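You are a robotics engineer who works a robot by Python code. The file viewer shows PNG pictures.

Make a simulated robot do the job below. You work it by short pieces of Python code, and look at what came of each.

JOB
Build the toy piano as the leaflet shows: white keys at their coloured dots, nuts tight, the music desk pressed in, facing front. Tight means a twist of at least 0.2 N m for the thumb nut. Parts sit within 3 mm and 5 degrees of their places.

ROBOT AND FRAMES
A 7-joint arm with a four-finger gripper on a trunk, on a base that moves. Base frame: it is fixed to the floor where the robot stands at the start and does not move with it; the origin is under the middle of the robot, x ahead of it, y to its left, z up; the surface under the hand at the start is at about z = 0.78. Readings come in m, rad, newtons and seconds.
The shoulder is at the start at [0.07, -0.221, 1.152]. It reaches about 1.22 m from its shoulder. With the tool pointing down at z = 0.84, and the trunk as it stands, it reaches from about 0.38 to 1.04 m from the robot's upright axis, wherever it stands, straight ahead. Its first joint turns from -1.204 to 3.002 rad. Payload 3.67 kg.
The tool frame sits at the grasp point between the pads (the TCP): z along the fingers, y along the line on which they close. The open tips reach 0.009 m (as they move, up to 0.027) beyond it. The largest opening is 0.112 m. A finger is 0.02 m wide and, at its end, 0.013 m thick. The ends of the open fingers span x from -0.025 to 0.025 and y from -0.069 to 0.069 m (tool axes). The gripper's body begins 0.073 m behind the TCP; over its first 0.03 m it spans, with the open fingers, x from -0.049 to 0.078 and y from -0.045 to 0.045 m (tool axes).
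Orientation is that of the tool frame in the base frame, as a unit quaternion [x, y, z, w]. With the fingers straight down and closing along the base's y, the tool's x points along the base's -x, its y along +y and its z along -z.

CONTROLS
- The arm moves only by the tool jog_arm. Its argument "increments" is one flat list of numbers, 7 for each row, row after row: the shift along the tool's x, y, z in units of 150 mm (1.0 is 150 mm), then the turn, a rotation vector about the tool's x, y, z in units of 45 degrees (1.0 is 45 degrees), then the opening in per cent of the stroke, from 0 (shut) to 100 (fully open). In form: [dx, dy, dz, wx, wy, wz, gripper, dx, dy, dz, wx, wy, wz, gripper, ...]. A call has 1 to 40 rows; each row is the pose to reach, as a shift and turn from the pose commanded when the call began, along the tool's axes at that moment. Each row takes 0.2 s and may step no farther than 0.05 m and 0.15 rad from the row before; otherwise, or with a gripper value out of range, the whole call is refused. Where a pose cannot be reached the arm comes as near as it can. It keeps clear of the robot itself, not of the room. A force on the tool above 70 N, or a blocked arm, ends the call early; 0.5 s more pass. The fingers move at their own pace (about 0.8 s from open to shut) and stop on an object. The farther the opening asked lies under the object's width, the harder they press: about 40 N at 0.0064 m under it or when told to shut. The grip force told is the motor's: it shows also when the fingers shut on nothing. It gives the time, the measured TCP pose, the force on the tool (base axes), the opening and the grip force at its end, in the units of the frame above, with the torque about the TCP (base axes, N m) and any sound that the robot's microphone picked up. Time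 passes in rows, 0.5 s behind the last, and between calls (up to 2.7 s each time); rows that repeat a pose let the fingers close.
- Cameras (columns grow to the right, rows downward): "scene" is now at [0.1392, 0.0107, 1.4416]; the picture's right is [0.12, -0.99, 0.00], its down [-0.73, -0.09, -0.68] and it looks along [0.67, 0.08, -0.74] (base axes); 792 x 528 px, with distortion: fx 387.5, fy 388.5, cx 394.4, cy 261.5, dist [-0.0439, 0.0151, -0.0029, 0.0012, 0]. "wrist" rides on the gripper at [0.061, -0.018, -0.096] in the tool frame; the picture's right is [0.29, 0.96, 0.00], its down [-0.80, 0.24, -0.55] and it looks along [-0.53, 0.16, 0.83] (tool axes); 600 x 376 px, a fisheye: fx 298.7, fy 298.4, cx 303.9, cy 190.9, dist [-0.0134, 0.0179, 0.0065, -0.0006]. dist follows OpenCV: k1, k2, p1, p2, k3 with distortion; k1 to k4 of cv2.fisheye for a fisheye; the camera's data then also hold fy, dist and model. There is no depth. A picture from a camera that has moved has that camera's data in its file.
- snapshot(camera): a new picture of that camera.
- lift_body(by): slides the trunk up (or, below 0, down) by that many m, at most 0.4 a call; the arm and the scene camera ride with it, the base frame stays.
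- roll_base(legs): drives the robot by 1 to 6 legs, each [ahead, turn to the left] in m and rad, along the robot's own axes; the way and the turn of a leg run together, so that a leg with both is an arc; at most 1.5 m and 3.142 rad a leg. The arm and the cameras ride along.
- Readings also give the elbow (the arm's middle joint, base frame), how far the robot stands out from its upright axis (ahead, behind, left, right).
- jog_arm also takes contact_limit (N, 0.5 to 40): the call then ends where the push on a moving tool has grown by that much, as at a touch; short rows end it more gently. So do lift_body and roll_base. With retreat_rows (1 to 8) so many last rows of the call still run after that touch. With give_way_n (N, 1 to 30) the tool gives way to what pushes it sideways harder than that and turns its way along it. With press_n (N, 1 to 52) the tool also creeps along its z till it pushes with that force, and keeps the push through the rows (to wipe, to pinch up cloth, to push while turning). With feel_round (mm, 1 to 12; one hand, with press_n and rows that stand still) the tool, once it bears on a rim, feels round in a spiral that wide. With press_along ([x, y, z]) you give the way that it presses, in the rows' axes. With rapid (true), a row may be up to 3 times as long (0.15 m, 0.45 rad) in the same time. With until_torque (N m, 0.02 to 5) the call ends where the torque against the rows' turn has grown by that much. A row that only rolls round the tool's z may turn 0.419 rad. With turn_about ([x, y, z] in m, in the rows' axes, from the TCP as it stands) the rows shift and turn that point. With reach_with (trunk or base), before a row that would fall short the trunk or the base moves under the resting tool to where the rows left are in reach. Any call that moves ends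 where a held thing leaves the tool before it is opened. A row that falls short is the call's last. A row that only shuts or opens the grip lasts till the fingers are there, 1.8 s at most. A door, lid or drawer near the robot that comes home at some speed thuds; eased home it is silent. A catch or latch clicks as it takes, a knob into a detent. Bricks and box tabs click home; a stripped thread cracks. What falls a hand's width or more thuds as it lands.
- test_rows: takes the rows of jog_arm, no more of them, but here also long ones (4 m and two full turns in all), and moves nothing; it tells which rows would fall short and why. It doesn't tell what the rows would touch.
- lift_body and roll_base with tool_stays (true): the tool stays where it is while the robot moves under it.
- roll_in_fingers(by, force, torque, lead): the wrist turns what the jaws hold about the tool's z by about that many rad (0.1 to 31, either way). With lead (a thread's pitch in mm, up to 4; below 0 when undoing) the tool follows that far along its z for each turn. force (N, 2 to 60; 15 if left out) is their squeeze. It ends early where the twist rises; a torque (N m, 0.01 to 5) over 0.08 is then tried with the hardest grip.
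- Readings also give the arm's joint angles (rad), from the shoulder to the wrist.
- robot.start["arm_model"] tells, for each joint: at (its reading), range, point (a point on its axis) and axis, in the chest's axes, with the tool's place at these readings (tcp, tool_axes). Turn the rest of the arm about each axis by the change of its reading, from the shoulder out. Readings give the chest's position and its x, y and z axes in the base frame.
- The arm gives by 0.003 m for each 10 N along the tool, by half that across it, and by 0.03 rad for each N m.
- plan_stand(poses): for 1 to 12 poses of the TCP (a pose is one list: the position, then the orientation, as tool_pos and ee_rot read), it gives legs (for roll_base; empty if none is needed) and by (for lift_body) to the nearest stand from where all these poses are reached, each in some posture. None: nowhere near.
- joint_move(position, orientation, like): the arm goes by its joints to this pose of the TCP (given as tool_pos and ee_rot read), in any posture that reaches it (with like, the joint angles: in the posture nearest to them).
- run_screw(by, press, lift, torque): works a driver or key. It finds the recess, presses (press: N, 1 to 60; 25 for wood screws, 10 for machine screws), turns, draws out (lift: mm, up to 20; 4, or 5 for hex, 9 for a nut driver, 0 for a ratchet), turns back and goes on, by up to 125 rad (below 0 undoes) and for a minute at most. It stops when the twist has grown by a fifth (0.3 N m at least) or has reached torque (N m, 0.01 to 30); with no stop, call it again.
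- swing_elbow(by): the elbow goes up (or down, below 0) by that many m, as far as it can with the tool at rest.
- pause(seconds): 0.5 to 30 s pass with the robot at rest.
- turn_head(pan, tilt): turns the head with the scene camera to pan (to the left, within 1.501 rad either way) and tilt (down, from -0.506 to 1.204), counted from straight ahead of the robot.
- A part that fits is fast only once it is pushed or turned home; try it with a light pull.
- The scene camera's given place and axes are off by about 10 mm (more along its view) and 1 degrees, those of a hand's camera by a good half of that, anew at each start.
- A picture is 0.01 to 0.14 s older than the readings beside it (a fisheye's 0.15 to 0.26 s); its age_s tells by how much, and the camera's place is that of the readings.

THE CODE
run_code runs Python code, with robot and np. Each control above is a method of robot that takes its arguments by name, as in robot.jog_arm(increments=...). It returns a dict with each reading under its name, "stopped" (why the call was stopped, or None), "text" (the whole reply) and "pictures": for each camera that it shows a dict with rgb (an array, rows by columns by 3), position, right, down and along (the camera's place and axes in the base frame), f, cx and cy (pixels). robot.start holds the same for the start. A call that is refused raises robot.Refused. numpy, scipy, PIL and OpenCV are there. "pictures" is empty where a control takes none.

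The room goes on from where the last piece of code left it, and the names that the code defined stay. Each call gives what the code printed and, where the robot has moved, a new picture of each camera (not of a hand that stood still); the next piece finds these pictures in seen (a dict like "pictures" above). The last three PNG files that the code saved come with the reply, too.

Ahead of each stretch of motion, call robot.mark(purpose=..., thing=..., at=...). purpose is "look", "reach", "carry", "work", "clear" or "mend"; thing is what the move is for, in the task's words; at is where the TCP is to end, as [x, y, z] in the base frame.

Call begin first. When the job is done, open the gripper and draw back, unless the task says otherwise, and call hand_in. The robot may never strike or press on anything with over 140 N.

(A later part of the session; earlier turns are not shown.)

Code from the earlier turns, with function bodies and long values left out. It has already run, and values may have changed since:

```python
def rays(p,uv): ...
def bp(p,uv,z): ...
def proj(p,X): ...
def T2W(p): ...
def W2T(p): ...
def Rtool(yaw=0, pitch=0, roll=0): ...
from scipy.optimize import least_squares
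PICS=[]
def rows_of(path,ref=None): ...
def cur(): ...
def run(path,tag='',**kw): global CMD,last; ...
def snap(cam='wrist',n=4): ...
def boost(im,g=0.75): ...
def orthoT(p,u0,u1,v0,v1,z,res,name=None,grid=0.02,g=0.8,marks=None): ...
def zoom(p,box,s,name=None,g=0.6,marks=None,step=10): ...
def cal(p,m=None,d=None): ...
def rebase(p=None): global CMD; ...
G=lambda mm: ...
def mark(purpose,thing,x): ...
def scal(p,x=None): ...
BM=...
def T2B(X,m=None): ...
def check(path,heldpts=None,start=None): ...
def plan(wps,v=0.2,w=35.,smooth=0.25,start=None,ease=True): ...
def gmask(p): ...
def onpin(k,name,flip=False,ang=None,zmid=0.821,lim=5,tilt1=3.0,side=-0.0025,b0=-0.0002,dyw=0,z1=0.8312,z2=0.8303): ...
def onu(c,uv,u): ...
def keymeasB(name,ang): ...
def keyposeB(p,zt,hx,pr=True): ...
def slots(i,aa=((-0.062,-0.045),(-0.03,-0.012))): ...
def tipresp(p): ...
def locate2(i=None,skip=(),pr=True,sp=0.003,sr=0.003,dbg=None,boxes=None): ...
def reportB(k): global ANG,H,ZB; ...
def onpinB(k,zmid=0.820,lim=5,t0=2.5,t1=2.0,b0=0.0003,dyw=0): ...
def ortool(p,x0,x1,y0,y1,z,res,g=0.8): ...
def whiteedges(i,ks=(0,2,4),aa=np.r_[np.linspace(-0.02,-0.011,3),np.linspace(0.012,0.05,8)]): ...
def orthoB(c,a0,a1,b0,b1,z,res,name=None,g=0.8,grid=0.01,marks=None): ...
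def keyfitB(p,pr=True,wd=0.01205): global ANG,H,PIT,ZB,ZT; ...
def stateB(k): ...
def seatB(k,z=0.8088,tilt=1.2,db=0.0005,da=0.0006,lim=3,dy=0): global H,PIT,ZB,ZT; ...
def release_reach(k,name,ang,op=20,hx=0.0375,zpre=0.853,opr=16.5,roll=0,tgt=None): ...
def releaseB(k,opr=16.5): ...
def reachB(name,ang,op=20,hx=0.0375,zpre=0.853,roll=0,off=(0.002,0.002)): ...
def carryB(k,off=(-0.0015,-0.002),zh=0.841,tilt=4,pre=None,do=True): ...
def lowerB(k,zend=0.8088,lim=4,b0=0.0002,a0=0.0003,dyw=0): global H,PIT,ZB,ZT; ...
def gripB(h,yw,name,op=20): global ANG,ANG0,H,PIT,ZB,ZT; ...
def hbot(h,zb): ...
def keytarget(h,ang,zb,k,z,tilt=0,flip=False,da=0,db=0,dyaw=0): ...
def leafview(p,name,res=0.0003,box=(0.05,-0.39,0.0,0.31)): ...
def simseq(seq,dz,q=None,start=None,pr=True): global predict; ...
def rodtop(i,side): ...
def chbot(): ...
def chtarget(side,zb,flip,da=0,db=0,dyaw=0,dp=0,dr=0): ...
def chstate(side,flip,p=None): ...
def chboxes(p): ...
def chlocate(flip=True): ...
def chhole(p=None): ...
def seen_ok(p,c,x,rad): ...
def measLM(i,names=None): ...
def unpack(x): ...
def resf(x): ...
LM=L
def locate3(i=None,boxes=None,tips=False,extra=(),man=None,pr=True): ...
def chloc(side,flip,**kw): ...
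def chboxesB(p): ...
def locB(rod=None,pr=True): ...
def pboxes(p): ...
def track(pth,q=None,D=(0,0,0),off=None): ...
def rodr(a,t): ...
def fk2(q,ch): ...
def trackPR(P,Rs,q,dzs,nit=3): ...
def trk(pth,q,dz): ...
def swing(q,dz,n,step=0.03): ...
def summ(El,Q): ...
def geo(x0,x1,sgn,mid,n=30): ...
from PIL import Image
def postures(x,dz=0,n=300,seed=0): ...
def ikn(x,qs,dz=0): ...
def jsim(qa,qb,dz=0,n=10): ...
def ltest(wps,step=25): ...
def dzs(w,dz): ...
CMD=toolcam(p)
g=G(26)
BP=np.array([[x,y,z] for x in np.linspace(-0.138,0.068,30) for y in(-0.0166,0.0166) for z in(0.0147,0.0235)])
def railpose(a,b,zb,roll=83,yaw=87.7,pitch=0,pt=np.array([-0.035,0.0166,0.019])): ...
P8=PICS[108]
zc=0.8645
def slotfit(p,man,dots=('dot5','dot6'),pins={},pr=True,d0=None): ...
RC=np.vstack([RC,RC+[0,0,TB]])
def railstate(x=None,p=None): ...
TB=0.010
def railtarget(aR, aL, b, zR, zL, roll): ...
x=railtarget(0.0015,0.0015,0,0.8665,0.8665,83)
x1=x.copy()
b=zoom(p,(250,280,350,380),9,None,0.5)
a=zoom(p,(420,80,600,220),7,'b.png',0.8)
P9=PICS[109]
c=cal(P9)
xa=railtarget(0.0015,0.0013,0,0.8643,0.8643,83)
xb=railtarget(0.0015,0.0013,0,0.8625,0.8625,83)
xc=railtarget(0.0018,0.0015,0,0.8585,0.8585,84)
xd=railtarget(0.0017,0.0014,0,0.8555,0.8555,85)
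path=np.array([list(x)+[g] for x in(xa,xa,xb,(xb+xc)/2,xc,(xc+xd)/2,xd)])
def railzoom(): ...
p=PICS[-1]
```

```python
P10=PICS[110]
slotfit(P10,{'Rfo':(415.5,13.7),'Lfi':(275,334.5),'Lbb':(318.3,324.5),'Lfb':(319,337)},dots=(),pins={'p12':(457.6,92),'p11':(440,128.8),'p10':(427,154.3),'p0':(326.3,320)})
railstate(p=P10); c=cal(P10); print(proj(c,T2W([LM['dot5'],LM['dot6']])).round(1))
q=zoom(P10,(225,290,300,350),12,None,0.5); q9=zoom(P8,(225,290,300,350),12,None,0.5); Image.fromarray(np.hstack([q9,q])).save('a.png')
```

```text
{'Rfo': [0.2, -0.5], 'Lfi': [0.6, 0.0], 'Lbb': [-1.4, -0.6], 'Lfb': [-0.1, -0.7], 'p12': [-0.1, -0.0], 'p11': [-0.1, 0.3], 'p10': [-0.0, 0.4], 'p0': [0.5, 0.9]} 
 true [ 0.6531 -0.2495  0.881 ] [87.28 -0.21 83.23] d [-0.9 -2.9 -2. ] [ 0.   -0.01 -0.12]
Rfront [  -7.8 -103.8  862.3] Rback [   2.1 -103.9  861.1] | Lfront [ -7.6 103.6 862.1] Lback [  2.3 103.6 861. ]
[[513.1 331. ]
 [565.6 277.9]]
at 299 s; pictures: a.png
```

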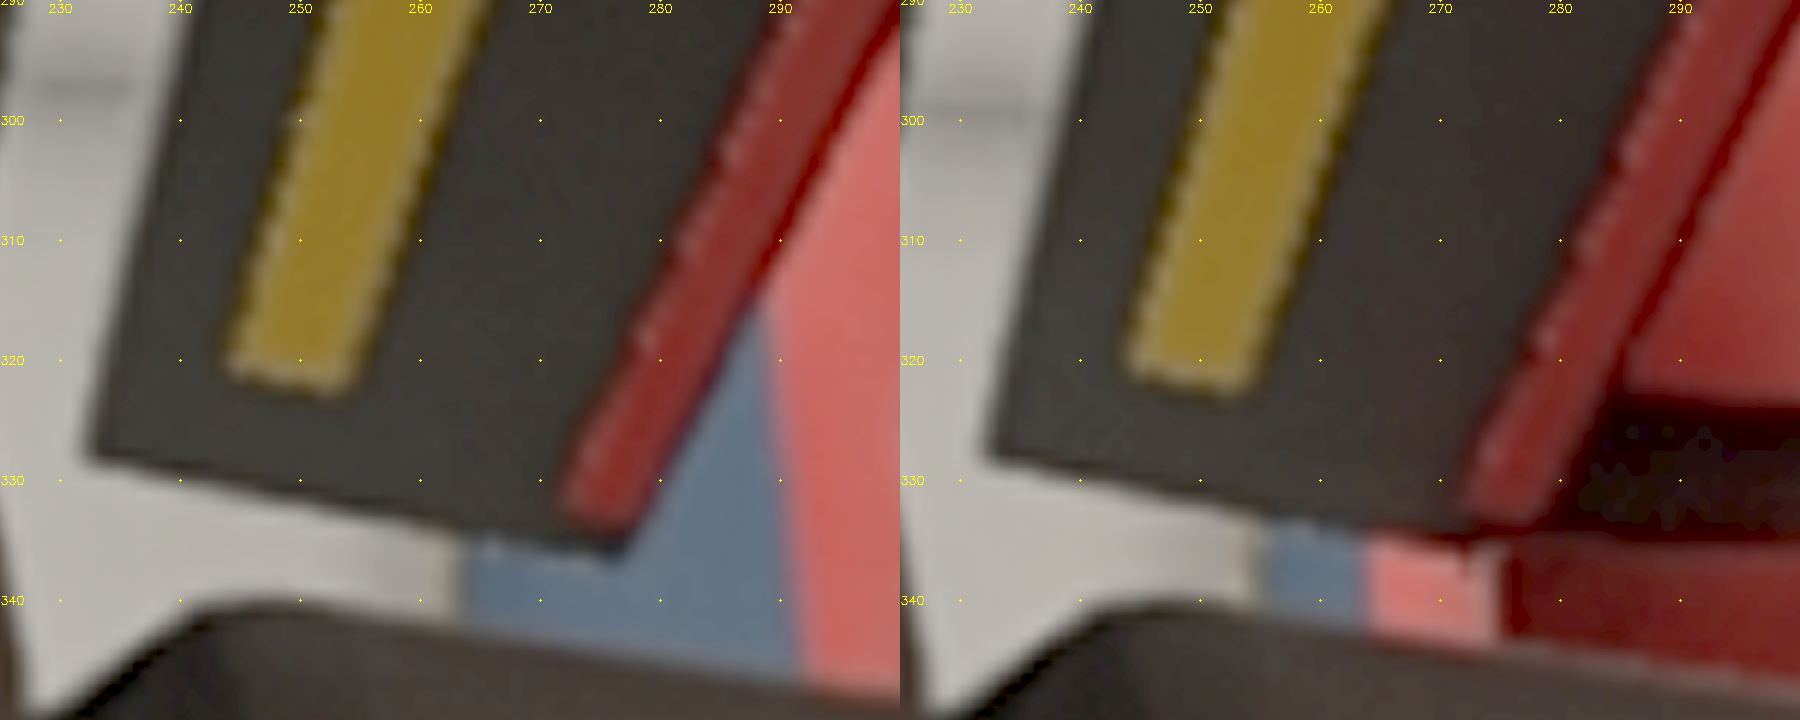

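```python
rebase(P10)
xa=railtarget(0.0018,0.0018,0,0.8608,0.8608,84.5); xb=railtarget(0.0017,0.0017,0,0.859,0.859,85.5); xc=railtarget(0.0017,0.0017,0,0.8572,0.8572,85.8)
path=np.array([list(x)+[g] for x in(xa,xb,xc)]); check(path,BP); print(path.round(4)); print(robot.test_rows(increments=rows_of(path,CMD))['text']); mark('carry','front rail',xc); run(path,'rail in2',contact_limit=5)
p=PICS[-1]; p['d']=P10['d'].copy(); railstate(p=p); railzoom()
```

```text
rows 3 clearance mm: {'hand-cheekR': (4, 3.0), 'hand-keys': (10, 3.0), 'held-rodL': (39, 0.0), 'held-cheekR': (-6, 3.0), 'held-cheekL': (-4, 2.6), 'held-keys': (24, 3.0)}
[[ 0.6523 -0.2493  0.8802 87.3438 -0.1649 84.5    23.1729]
 [ 0.6519 -0.2493  0.878  87.3409 -0.1587 85.5    23.1729]
 [ 0.6518 -0.2493  0.8761 87.3401 -0.1568 85.8    23.1729]]
every row is in reach
stopped: stopped in row 2: the force on the tool changed by as much as was asked; the commanded pose now lies on the row's line, as far along as the tool got | t 300.3 | T [ 0.6545 -0.2491  0.8825] | F [0.0, 1.6, 0.7] M [-0.03, -0.02, -0.02] | w 0.0333 39.1
  q [1.374, -0.225, -0.379, 2.157, 0.574, 1.974, -0.883] elbowT [0.639 0.027 1.251] []
time_s: 300.3
tool_pos: [0.6983, -0.053, 0.8825]
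ee_rot: [0.584, -0.456, 0.417, -0.527]
force: [0.0, 1.6, 0.7]
moment: [-0.03, -0.02, -0.02]
gripper_width: 0.0333
gripper_force: 39.1
joint angles: [1.374, -0.225, -0.379, 2.157, 0.574, 1.974, -0.883]
elbow: [0.6054, 0.2072, 1.2508]
joints allow a turn about the tool's z of: [3.84, -2.269]
trunk travel left (down, up): [-0.831, 0.009]
robot x, y, heading: [0.0612, 0.0179, 0.54]
stands out: [0.658, 0.28, 0.3, 0.438]
chest position: [0.0642, 0.0177, 1.3826]
chest axes: [[0.8561, 0.5169, -0.0002], [-0.5169, 0.8561, 0.0003], [0.0003, -0.0001, 1.0]]
head pan, tilt: [-0.852, 0.7]
stopped in row 2: the force on the tool changed by as much as was asked; the commanded pose now lies on the row's line, as far along as the tool got
  # 111 cam-derived T [ 0.654  -0.2482  0.8837] [87.51 -0.2  84.48] | minus cmd mm [0. 0. 0.] read-cmd [ 0.4 -0.9 -1.2]
Rfront [  -7.1 -105.4  863.2] Rback [   2.8 -105.5  862.3] | Lfront [ -7.3 102.1 863.1] Lback [  2.7 102.  862.2]
at 300 s; pictures: scene, wrist, a.png, b.png
```

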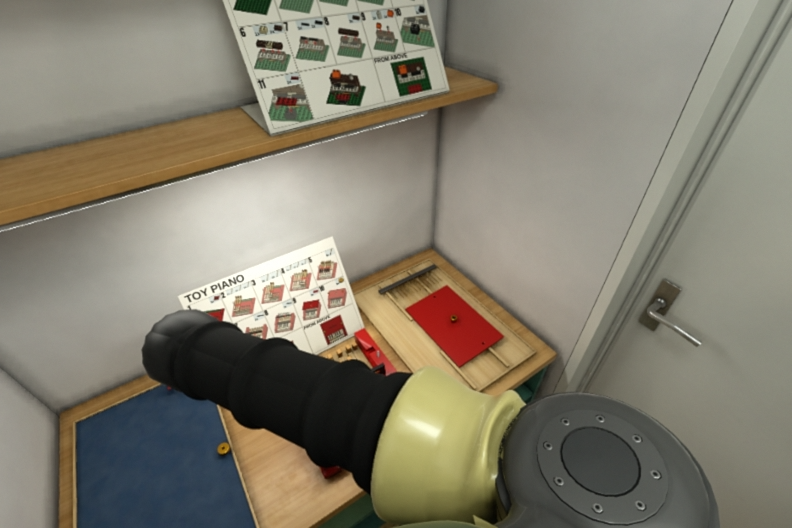

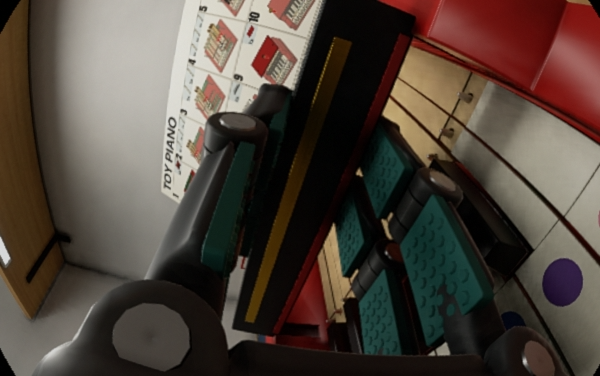

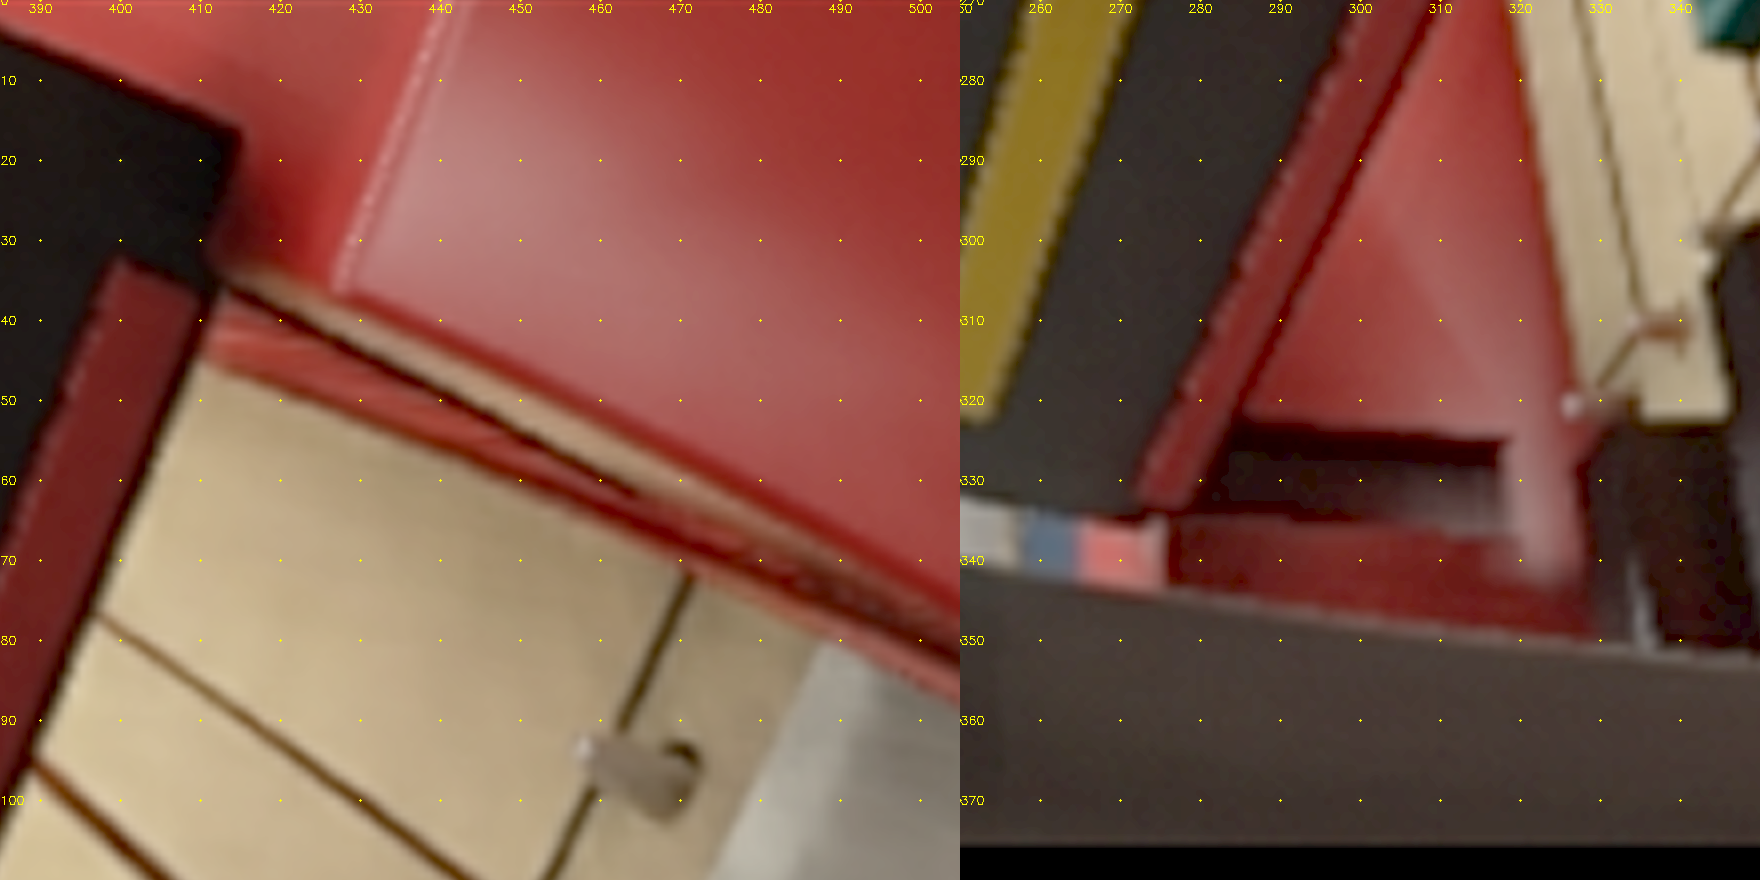

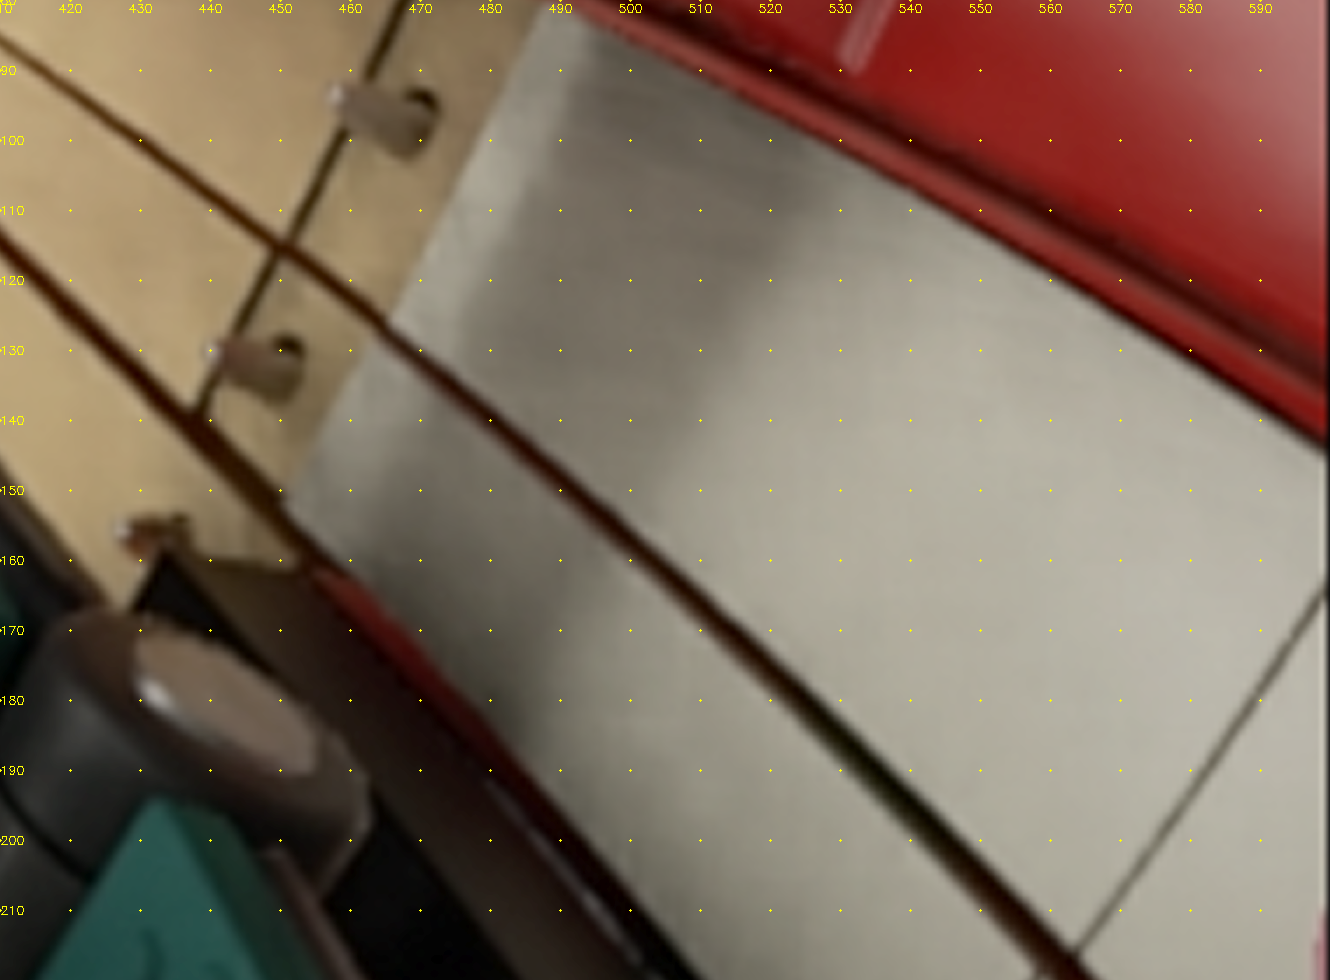

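```python
x0=cur(); g2=G(37); x0[6]=g2; x1=x0.copy(); x1[2]-=0.002; x2=x0.copy(); x2[2]-=0.004
path=np.array([x0,x0,x1,x2]); check(path); mark('carry','front rail',x2); run(path,'rail loose',contact_limit=4)
p=PICS[-1]; railzoom()
```

```text
rows 4 clearance mm: {'hand-cheekR': (9, 4.0), 'hand-keys': (8, 4.0)}
stopped: None | t 301.8 | T [ 0.6541 -0.2485  0.879 ] | F [-0.4, -0.3, -0.4] M [-0.07, 0.02, 0.01] | w 0.0374 0.5
  q [1.365, -0.223, -0.375, 2.145, 0.583, 1.983, -0.883] elbowT [0.636 0.025 1.246] []
  # 112 cam-derived T [ 0.6544 -0.2463  0.8794] [87.39 -0.17 85.17] | minus cmd mm [ 0.3  1.9 -0.3] read-cmd [ 0.  -0.3 -0.7]
at 302 s; pictures: scene, wrist, a.png, b.png
```

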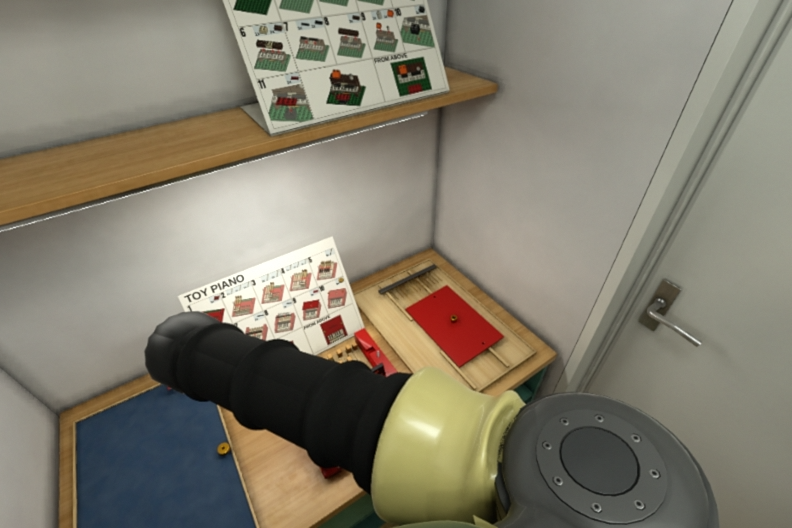

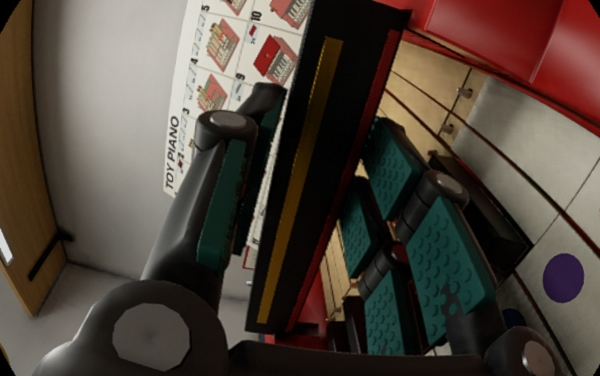

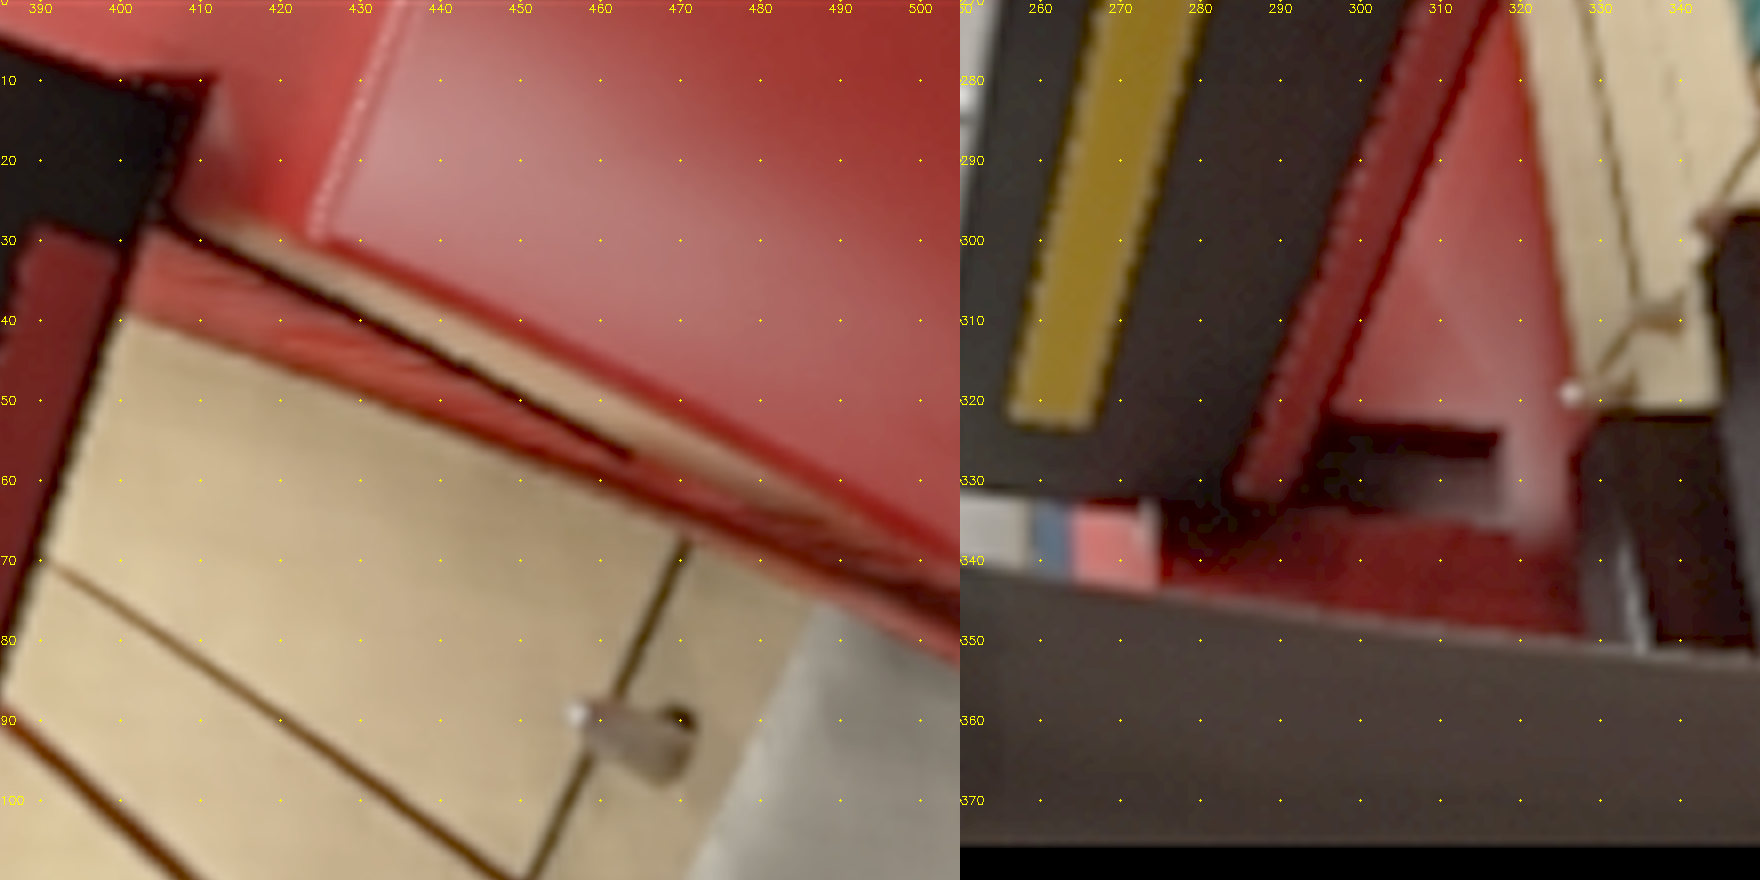

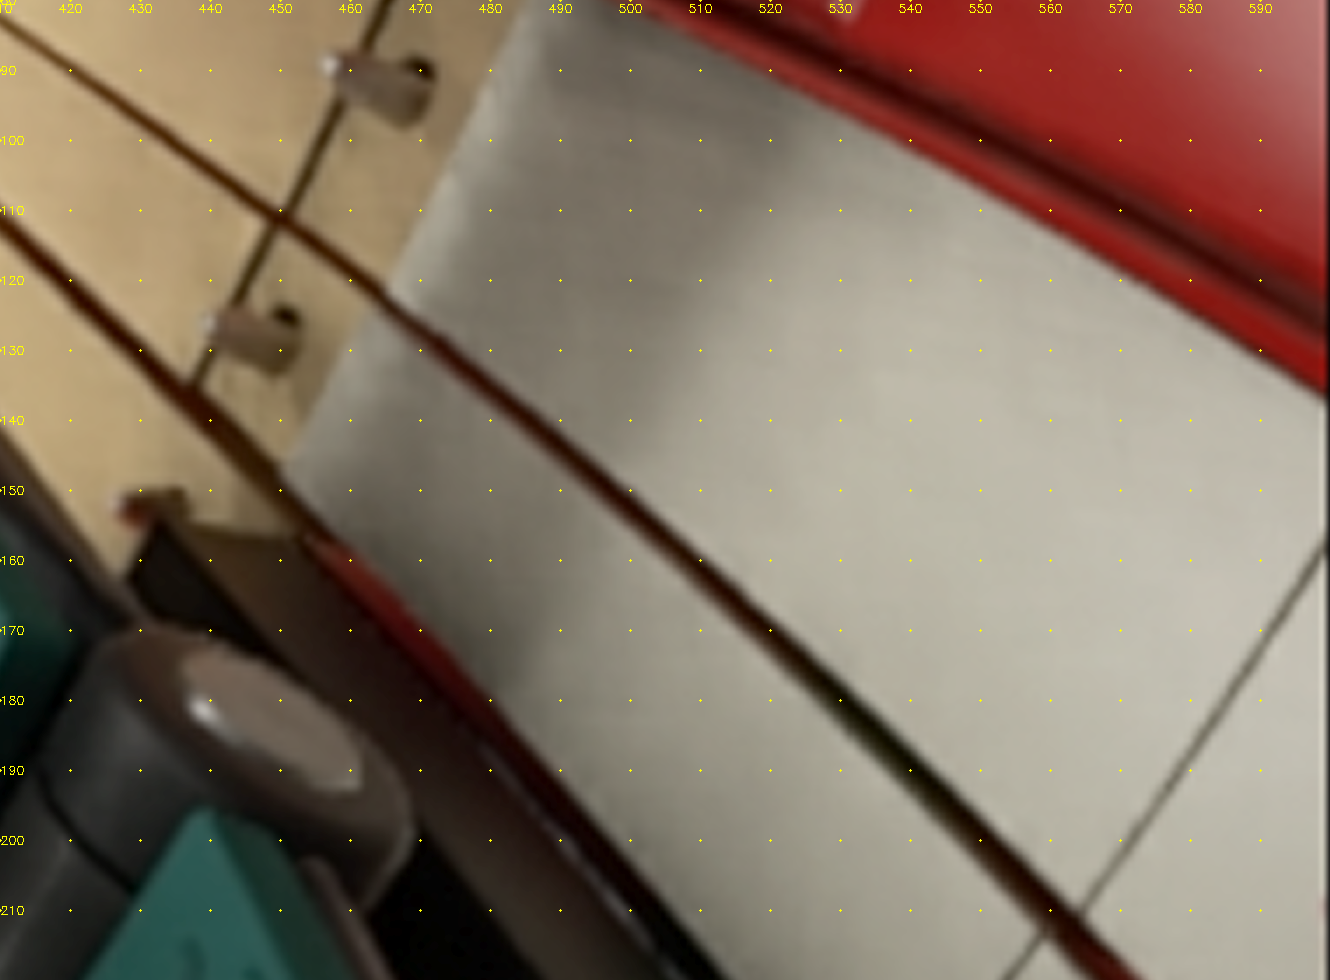

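```python
P12=PICS[112]
slotfit(P12,{'Rfo':(412.5,8.8),'Lfi':(275,333),'Lbb':(318,323.7),'Lfb':(318.5,336)},dots=(),pins={'p12':(457.2,89.3),'p11':(439.8,126.3),'p10':(426.7,152),'p0':(326.2,319)})
rebase(P12); x0=cur(); x1=x0.copy(); x1[2]-=0.002; x2=x0.copy(); x2[2]-=0.004; x1[5]-=0.4; x2[5]-=0.8
path=np.array([x1,x2]); check(path); mark('carry','front rail',x2); run(path,'rail loose2',contact_limit=3)
railzoom()
```

```text
{'Rfo': [-0.0, 0.1], 'Lfi': [-0.2, -0.4], 'Lbb': [-1.1, -0.4], 'Lfb': [0.0, -0.3], 'p12': [0.1, -0.3], 'p11': [-0.0, 0.1], 'p10': [0.2, 0.3], 'p0': [0.6, 1.4]} 
 true [ 0.6517 -0.2484  0.8795] [87.26 -0.04 85.13] d [-2.7 -2.1  0.1] [ 0.13  0.04 -0.13]
rows 2 clearance mm: {'hand-cheekR': (5, 2.0), 'hand-keys': (4, 2.0)}
stopped: None | t 302.5 | T [ 0.653  -0.2482  0.8758] | F [0.3, 0.0, -0.4] M [0.02, 0.0, -0.01] | w 0.0374 0.2
  q [1.363, -0.225, -0.377, 2.143, 0.578, 1.972, -0.888] elbowT [0.637 0.024 1.243] []
  # 113 cam-derived T [ 0.6525 -0.2461  0.8762] [87.41 -0.27 84.39] | minus cmd mm [0.8 2.3 0.7] read-cmd [1.4 0.2 0.3]
at 303 s; pictures: scene, wrist, a.png, b.png
```

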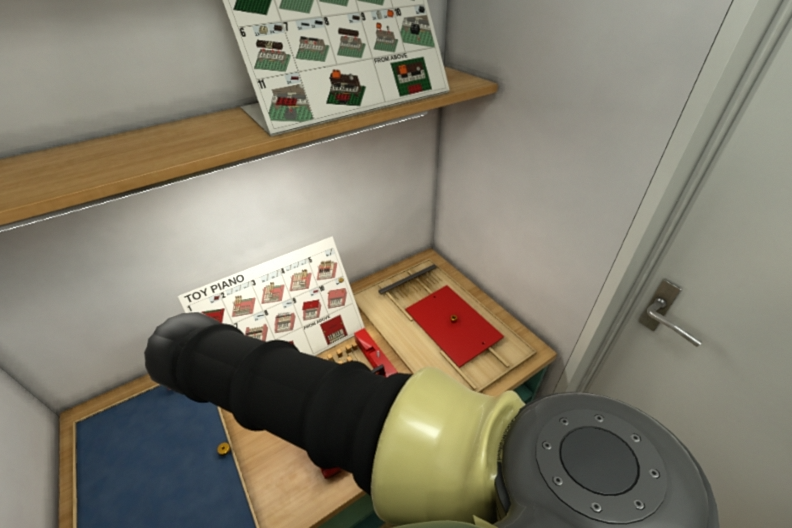

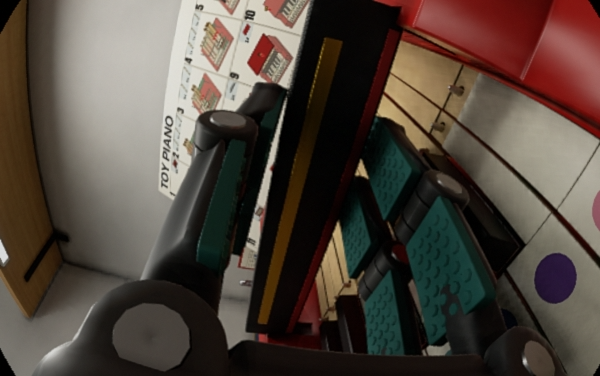

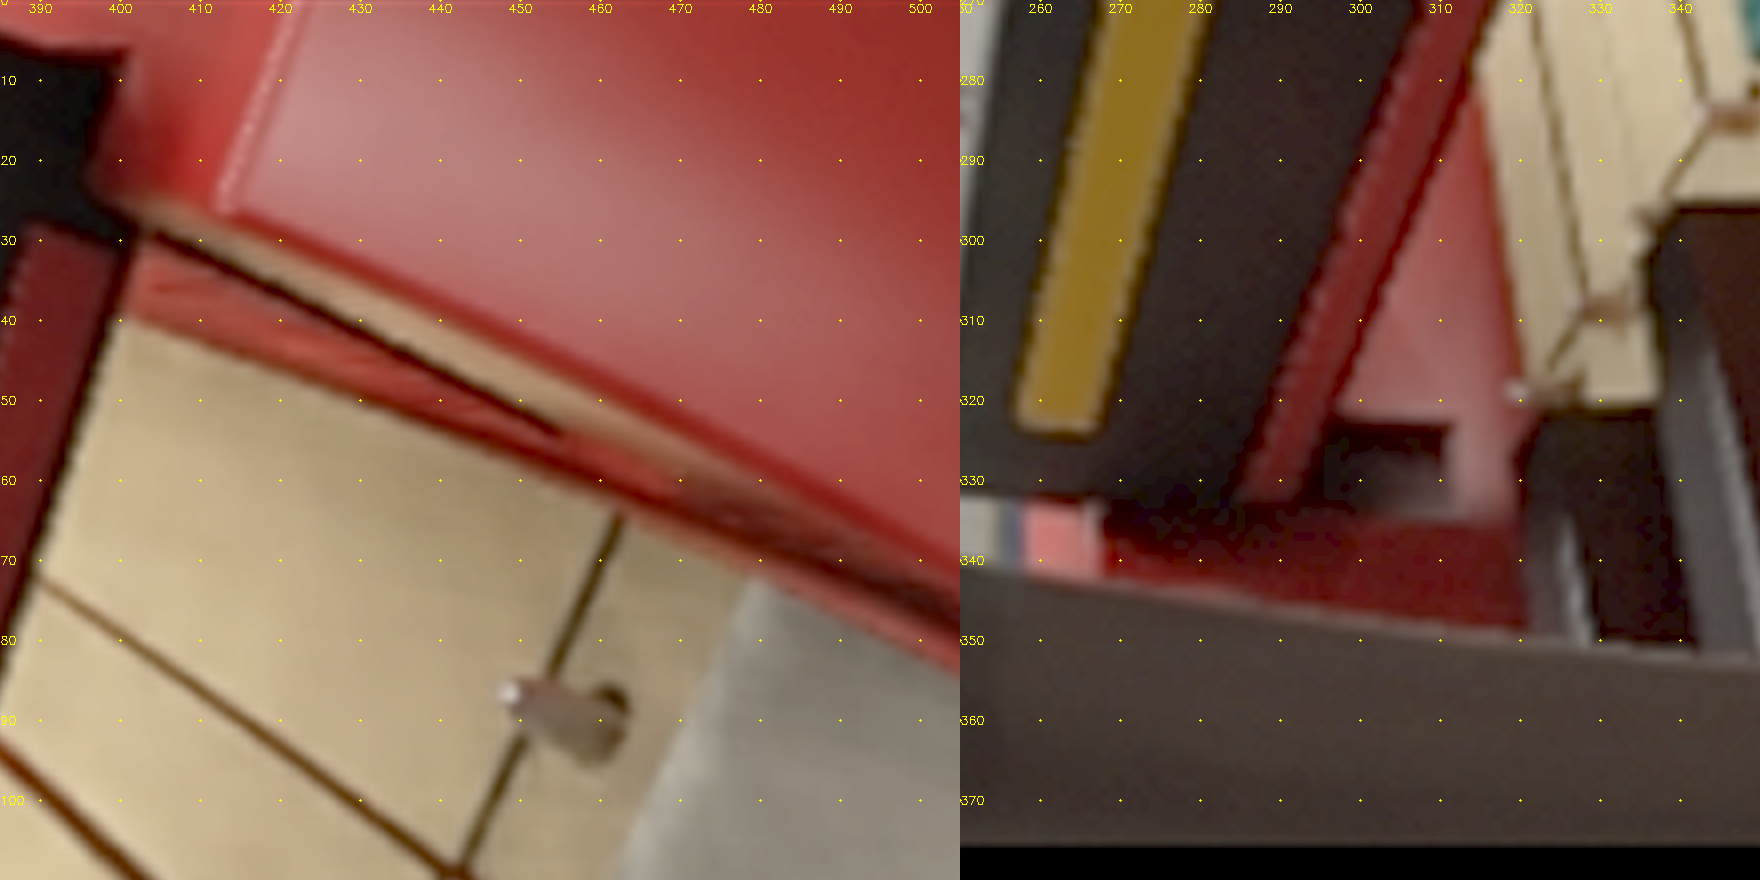

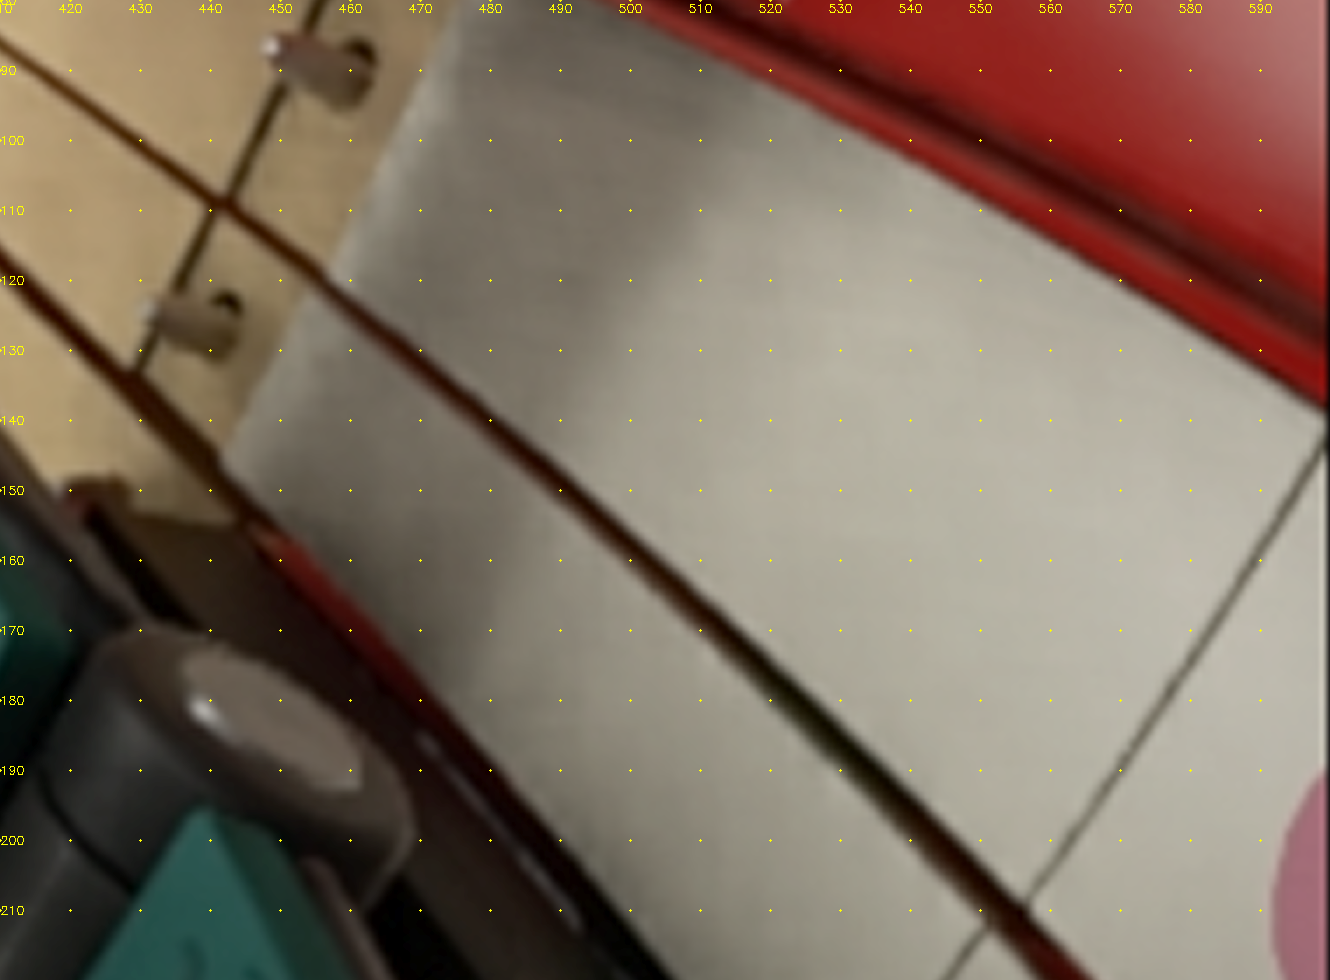

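```python
x0=cur(); e=np.array([np.cos(BM['yaw']),np.sin(BM['yaw']),0]); x1=x0.copy(); x1[:3]-=0.016*e; x2=x0.copy(); x2[:3]+=-0.030*e+[0,0,0.014]; x2[5]=80
path=plan([list(x1),list(x2)+[0.05]],v=0.03,smooth=0.15); check(path); print(robot.test_rows(increments=rows_of(path,CMD))['text']); mark('clear','front rail',x2); run(path,'rail out')
p=PICS[-1]; Image.fromarray(boost(p['rgb'],0.6)).resize((1500,940),Image.LANCZOS).save('a.png')
```

```text
rows 7 clearance mm: {'hand-cheekR': (5, 0.7), 'hand-keys': (4, 0.7)}
every row is in reach
stopped: None | t 304.4 | T [ 0.6238 -0.247   0.8897] | F [0.1, 0.7, 0.3] M [-0.01, -0.04, 0.0] | w 0.0374 0.0
  q [1.377, -0.241, -0.367, 2.236, 0.555, 1.976, -0.864] elbowT [0.636 0.037 1.252] []
  # 114 cam-derived T [ 0.622  -0.2445  0.8894] [87.26 -0.2  80.06] | minus cmd mm [ 0.4  2.7 -0. ] read-cmd [2.1 0.1 0.2]
at 304 s; pictures: scene, wrist, a.png
```

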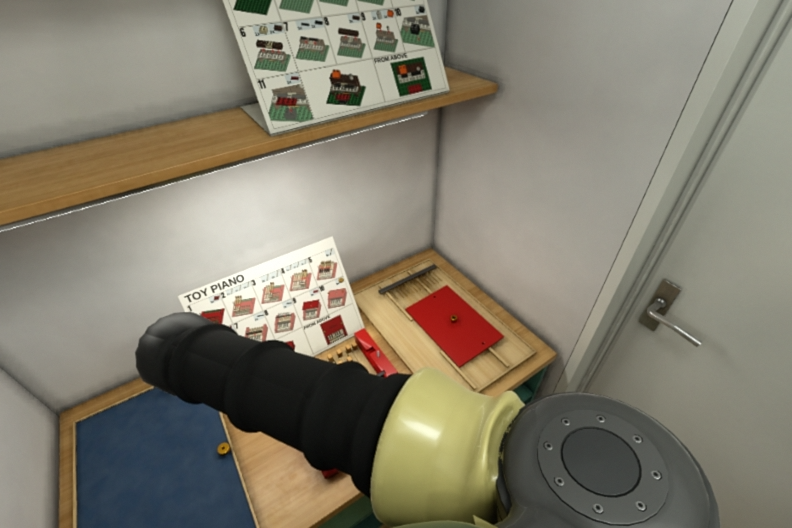

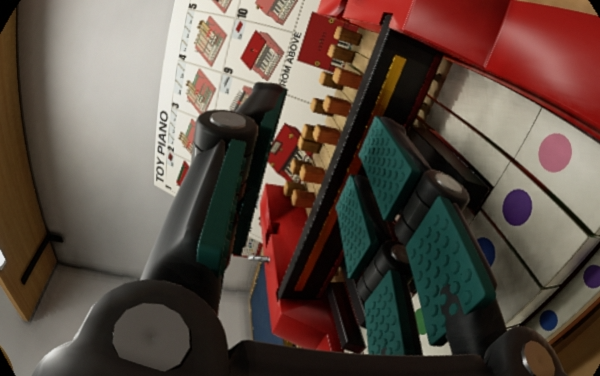

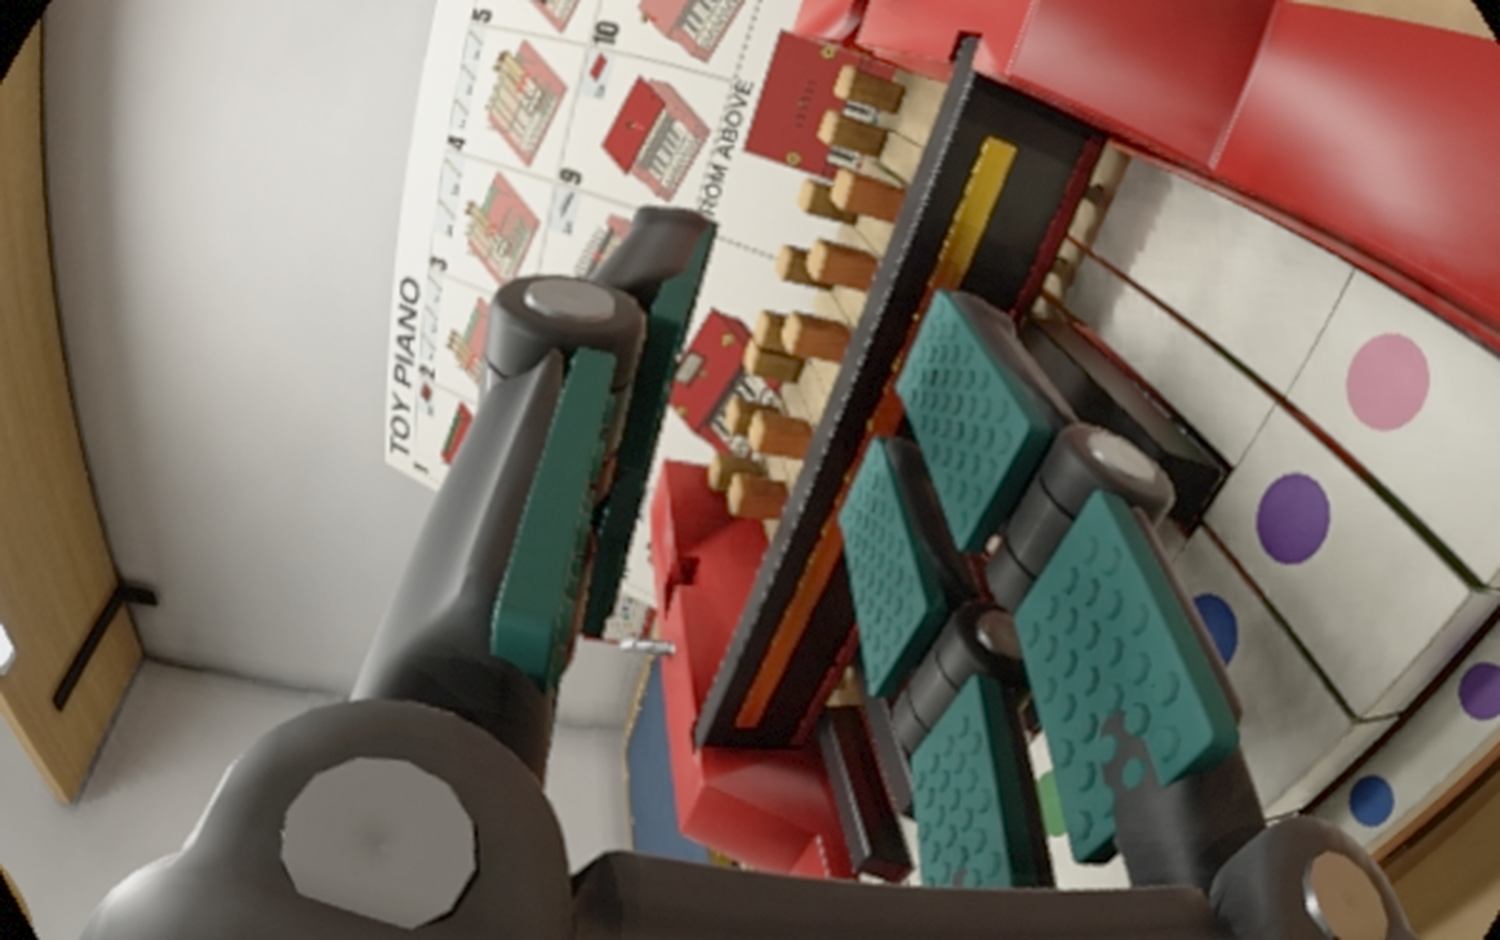

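```python
p=PICS[-1]; a=zoom(p,(360,0,460,80),8,None,0.5); b=zoom(p,(250,260,350,340),8,None,0.5); Image.fromarray(np.hstack([a,b])).save('a.png')
S6=snap('scene',6)
zoom(S6,(340,240,570,400),7,'b.png',0.8)
orthoT(scal(S6),0.50,1.06,-0.80,-0.36,0.80,0.0005,'c.png',grid=0.04);
```

```text
at 304 s; pictures: a.png, b.png, c.png
```

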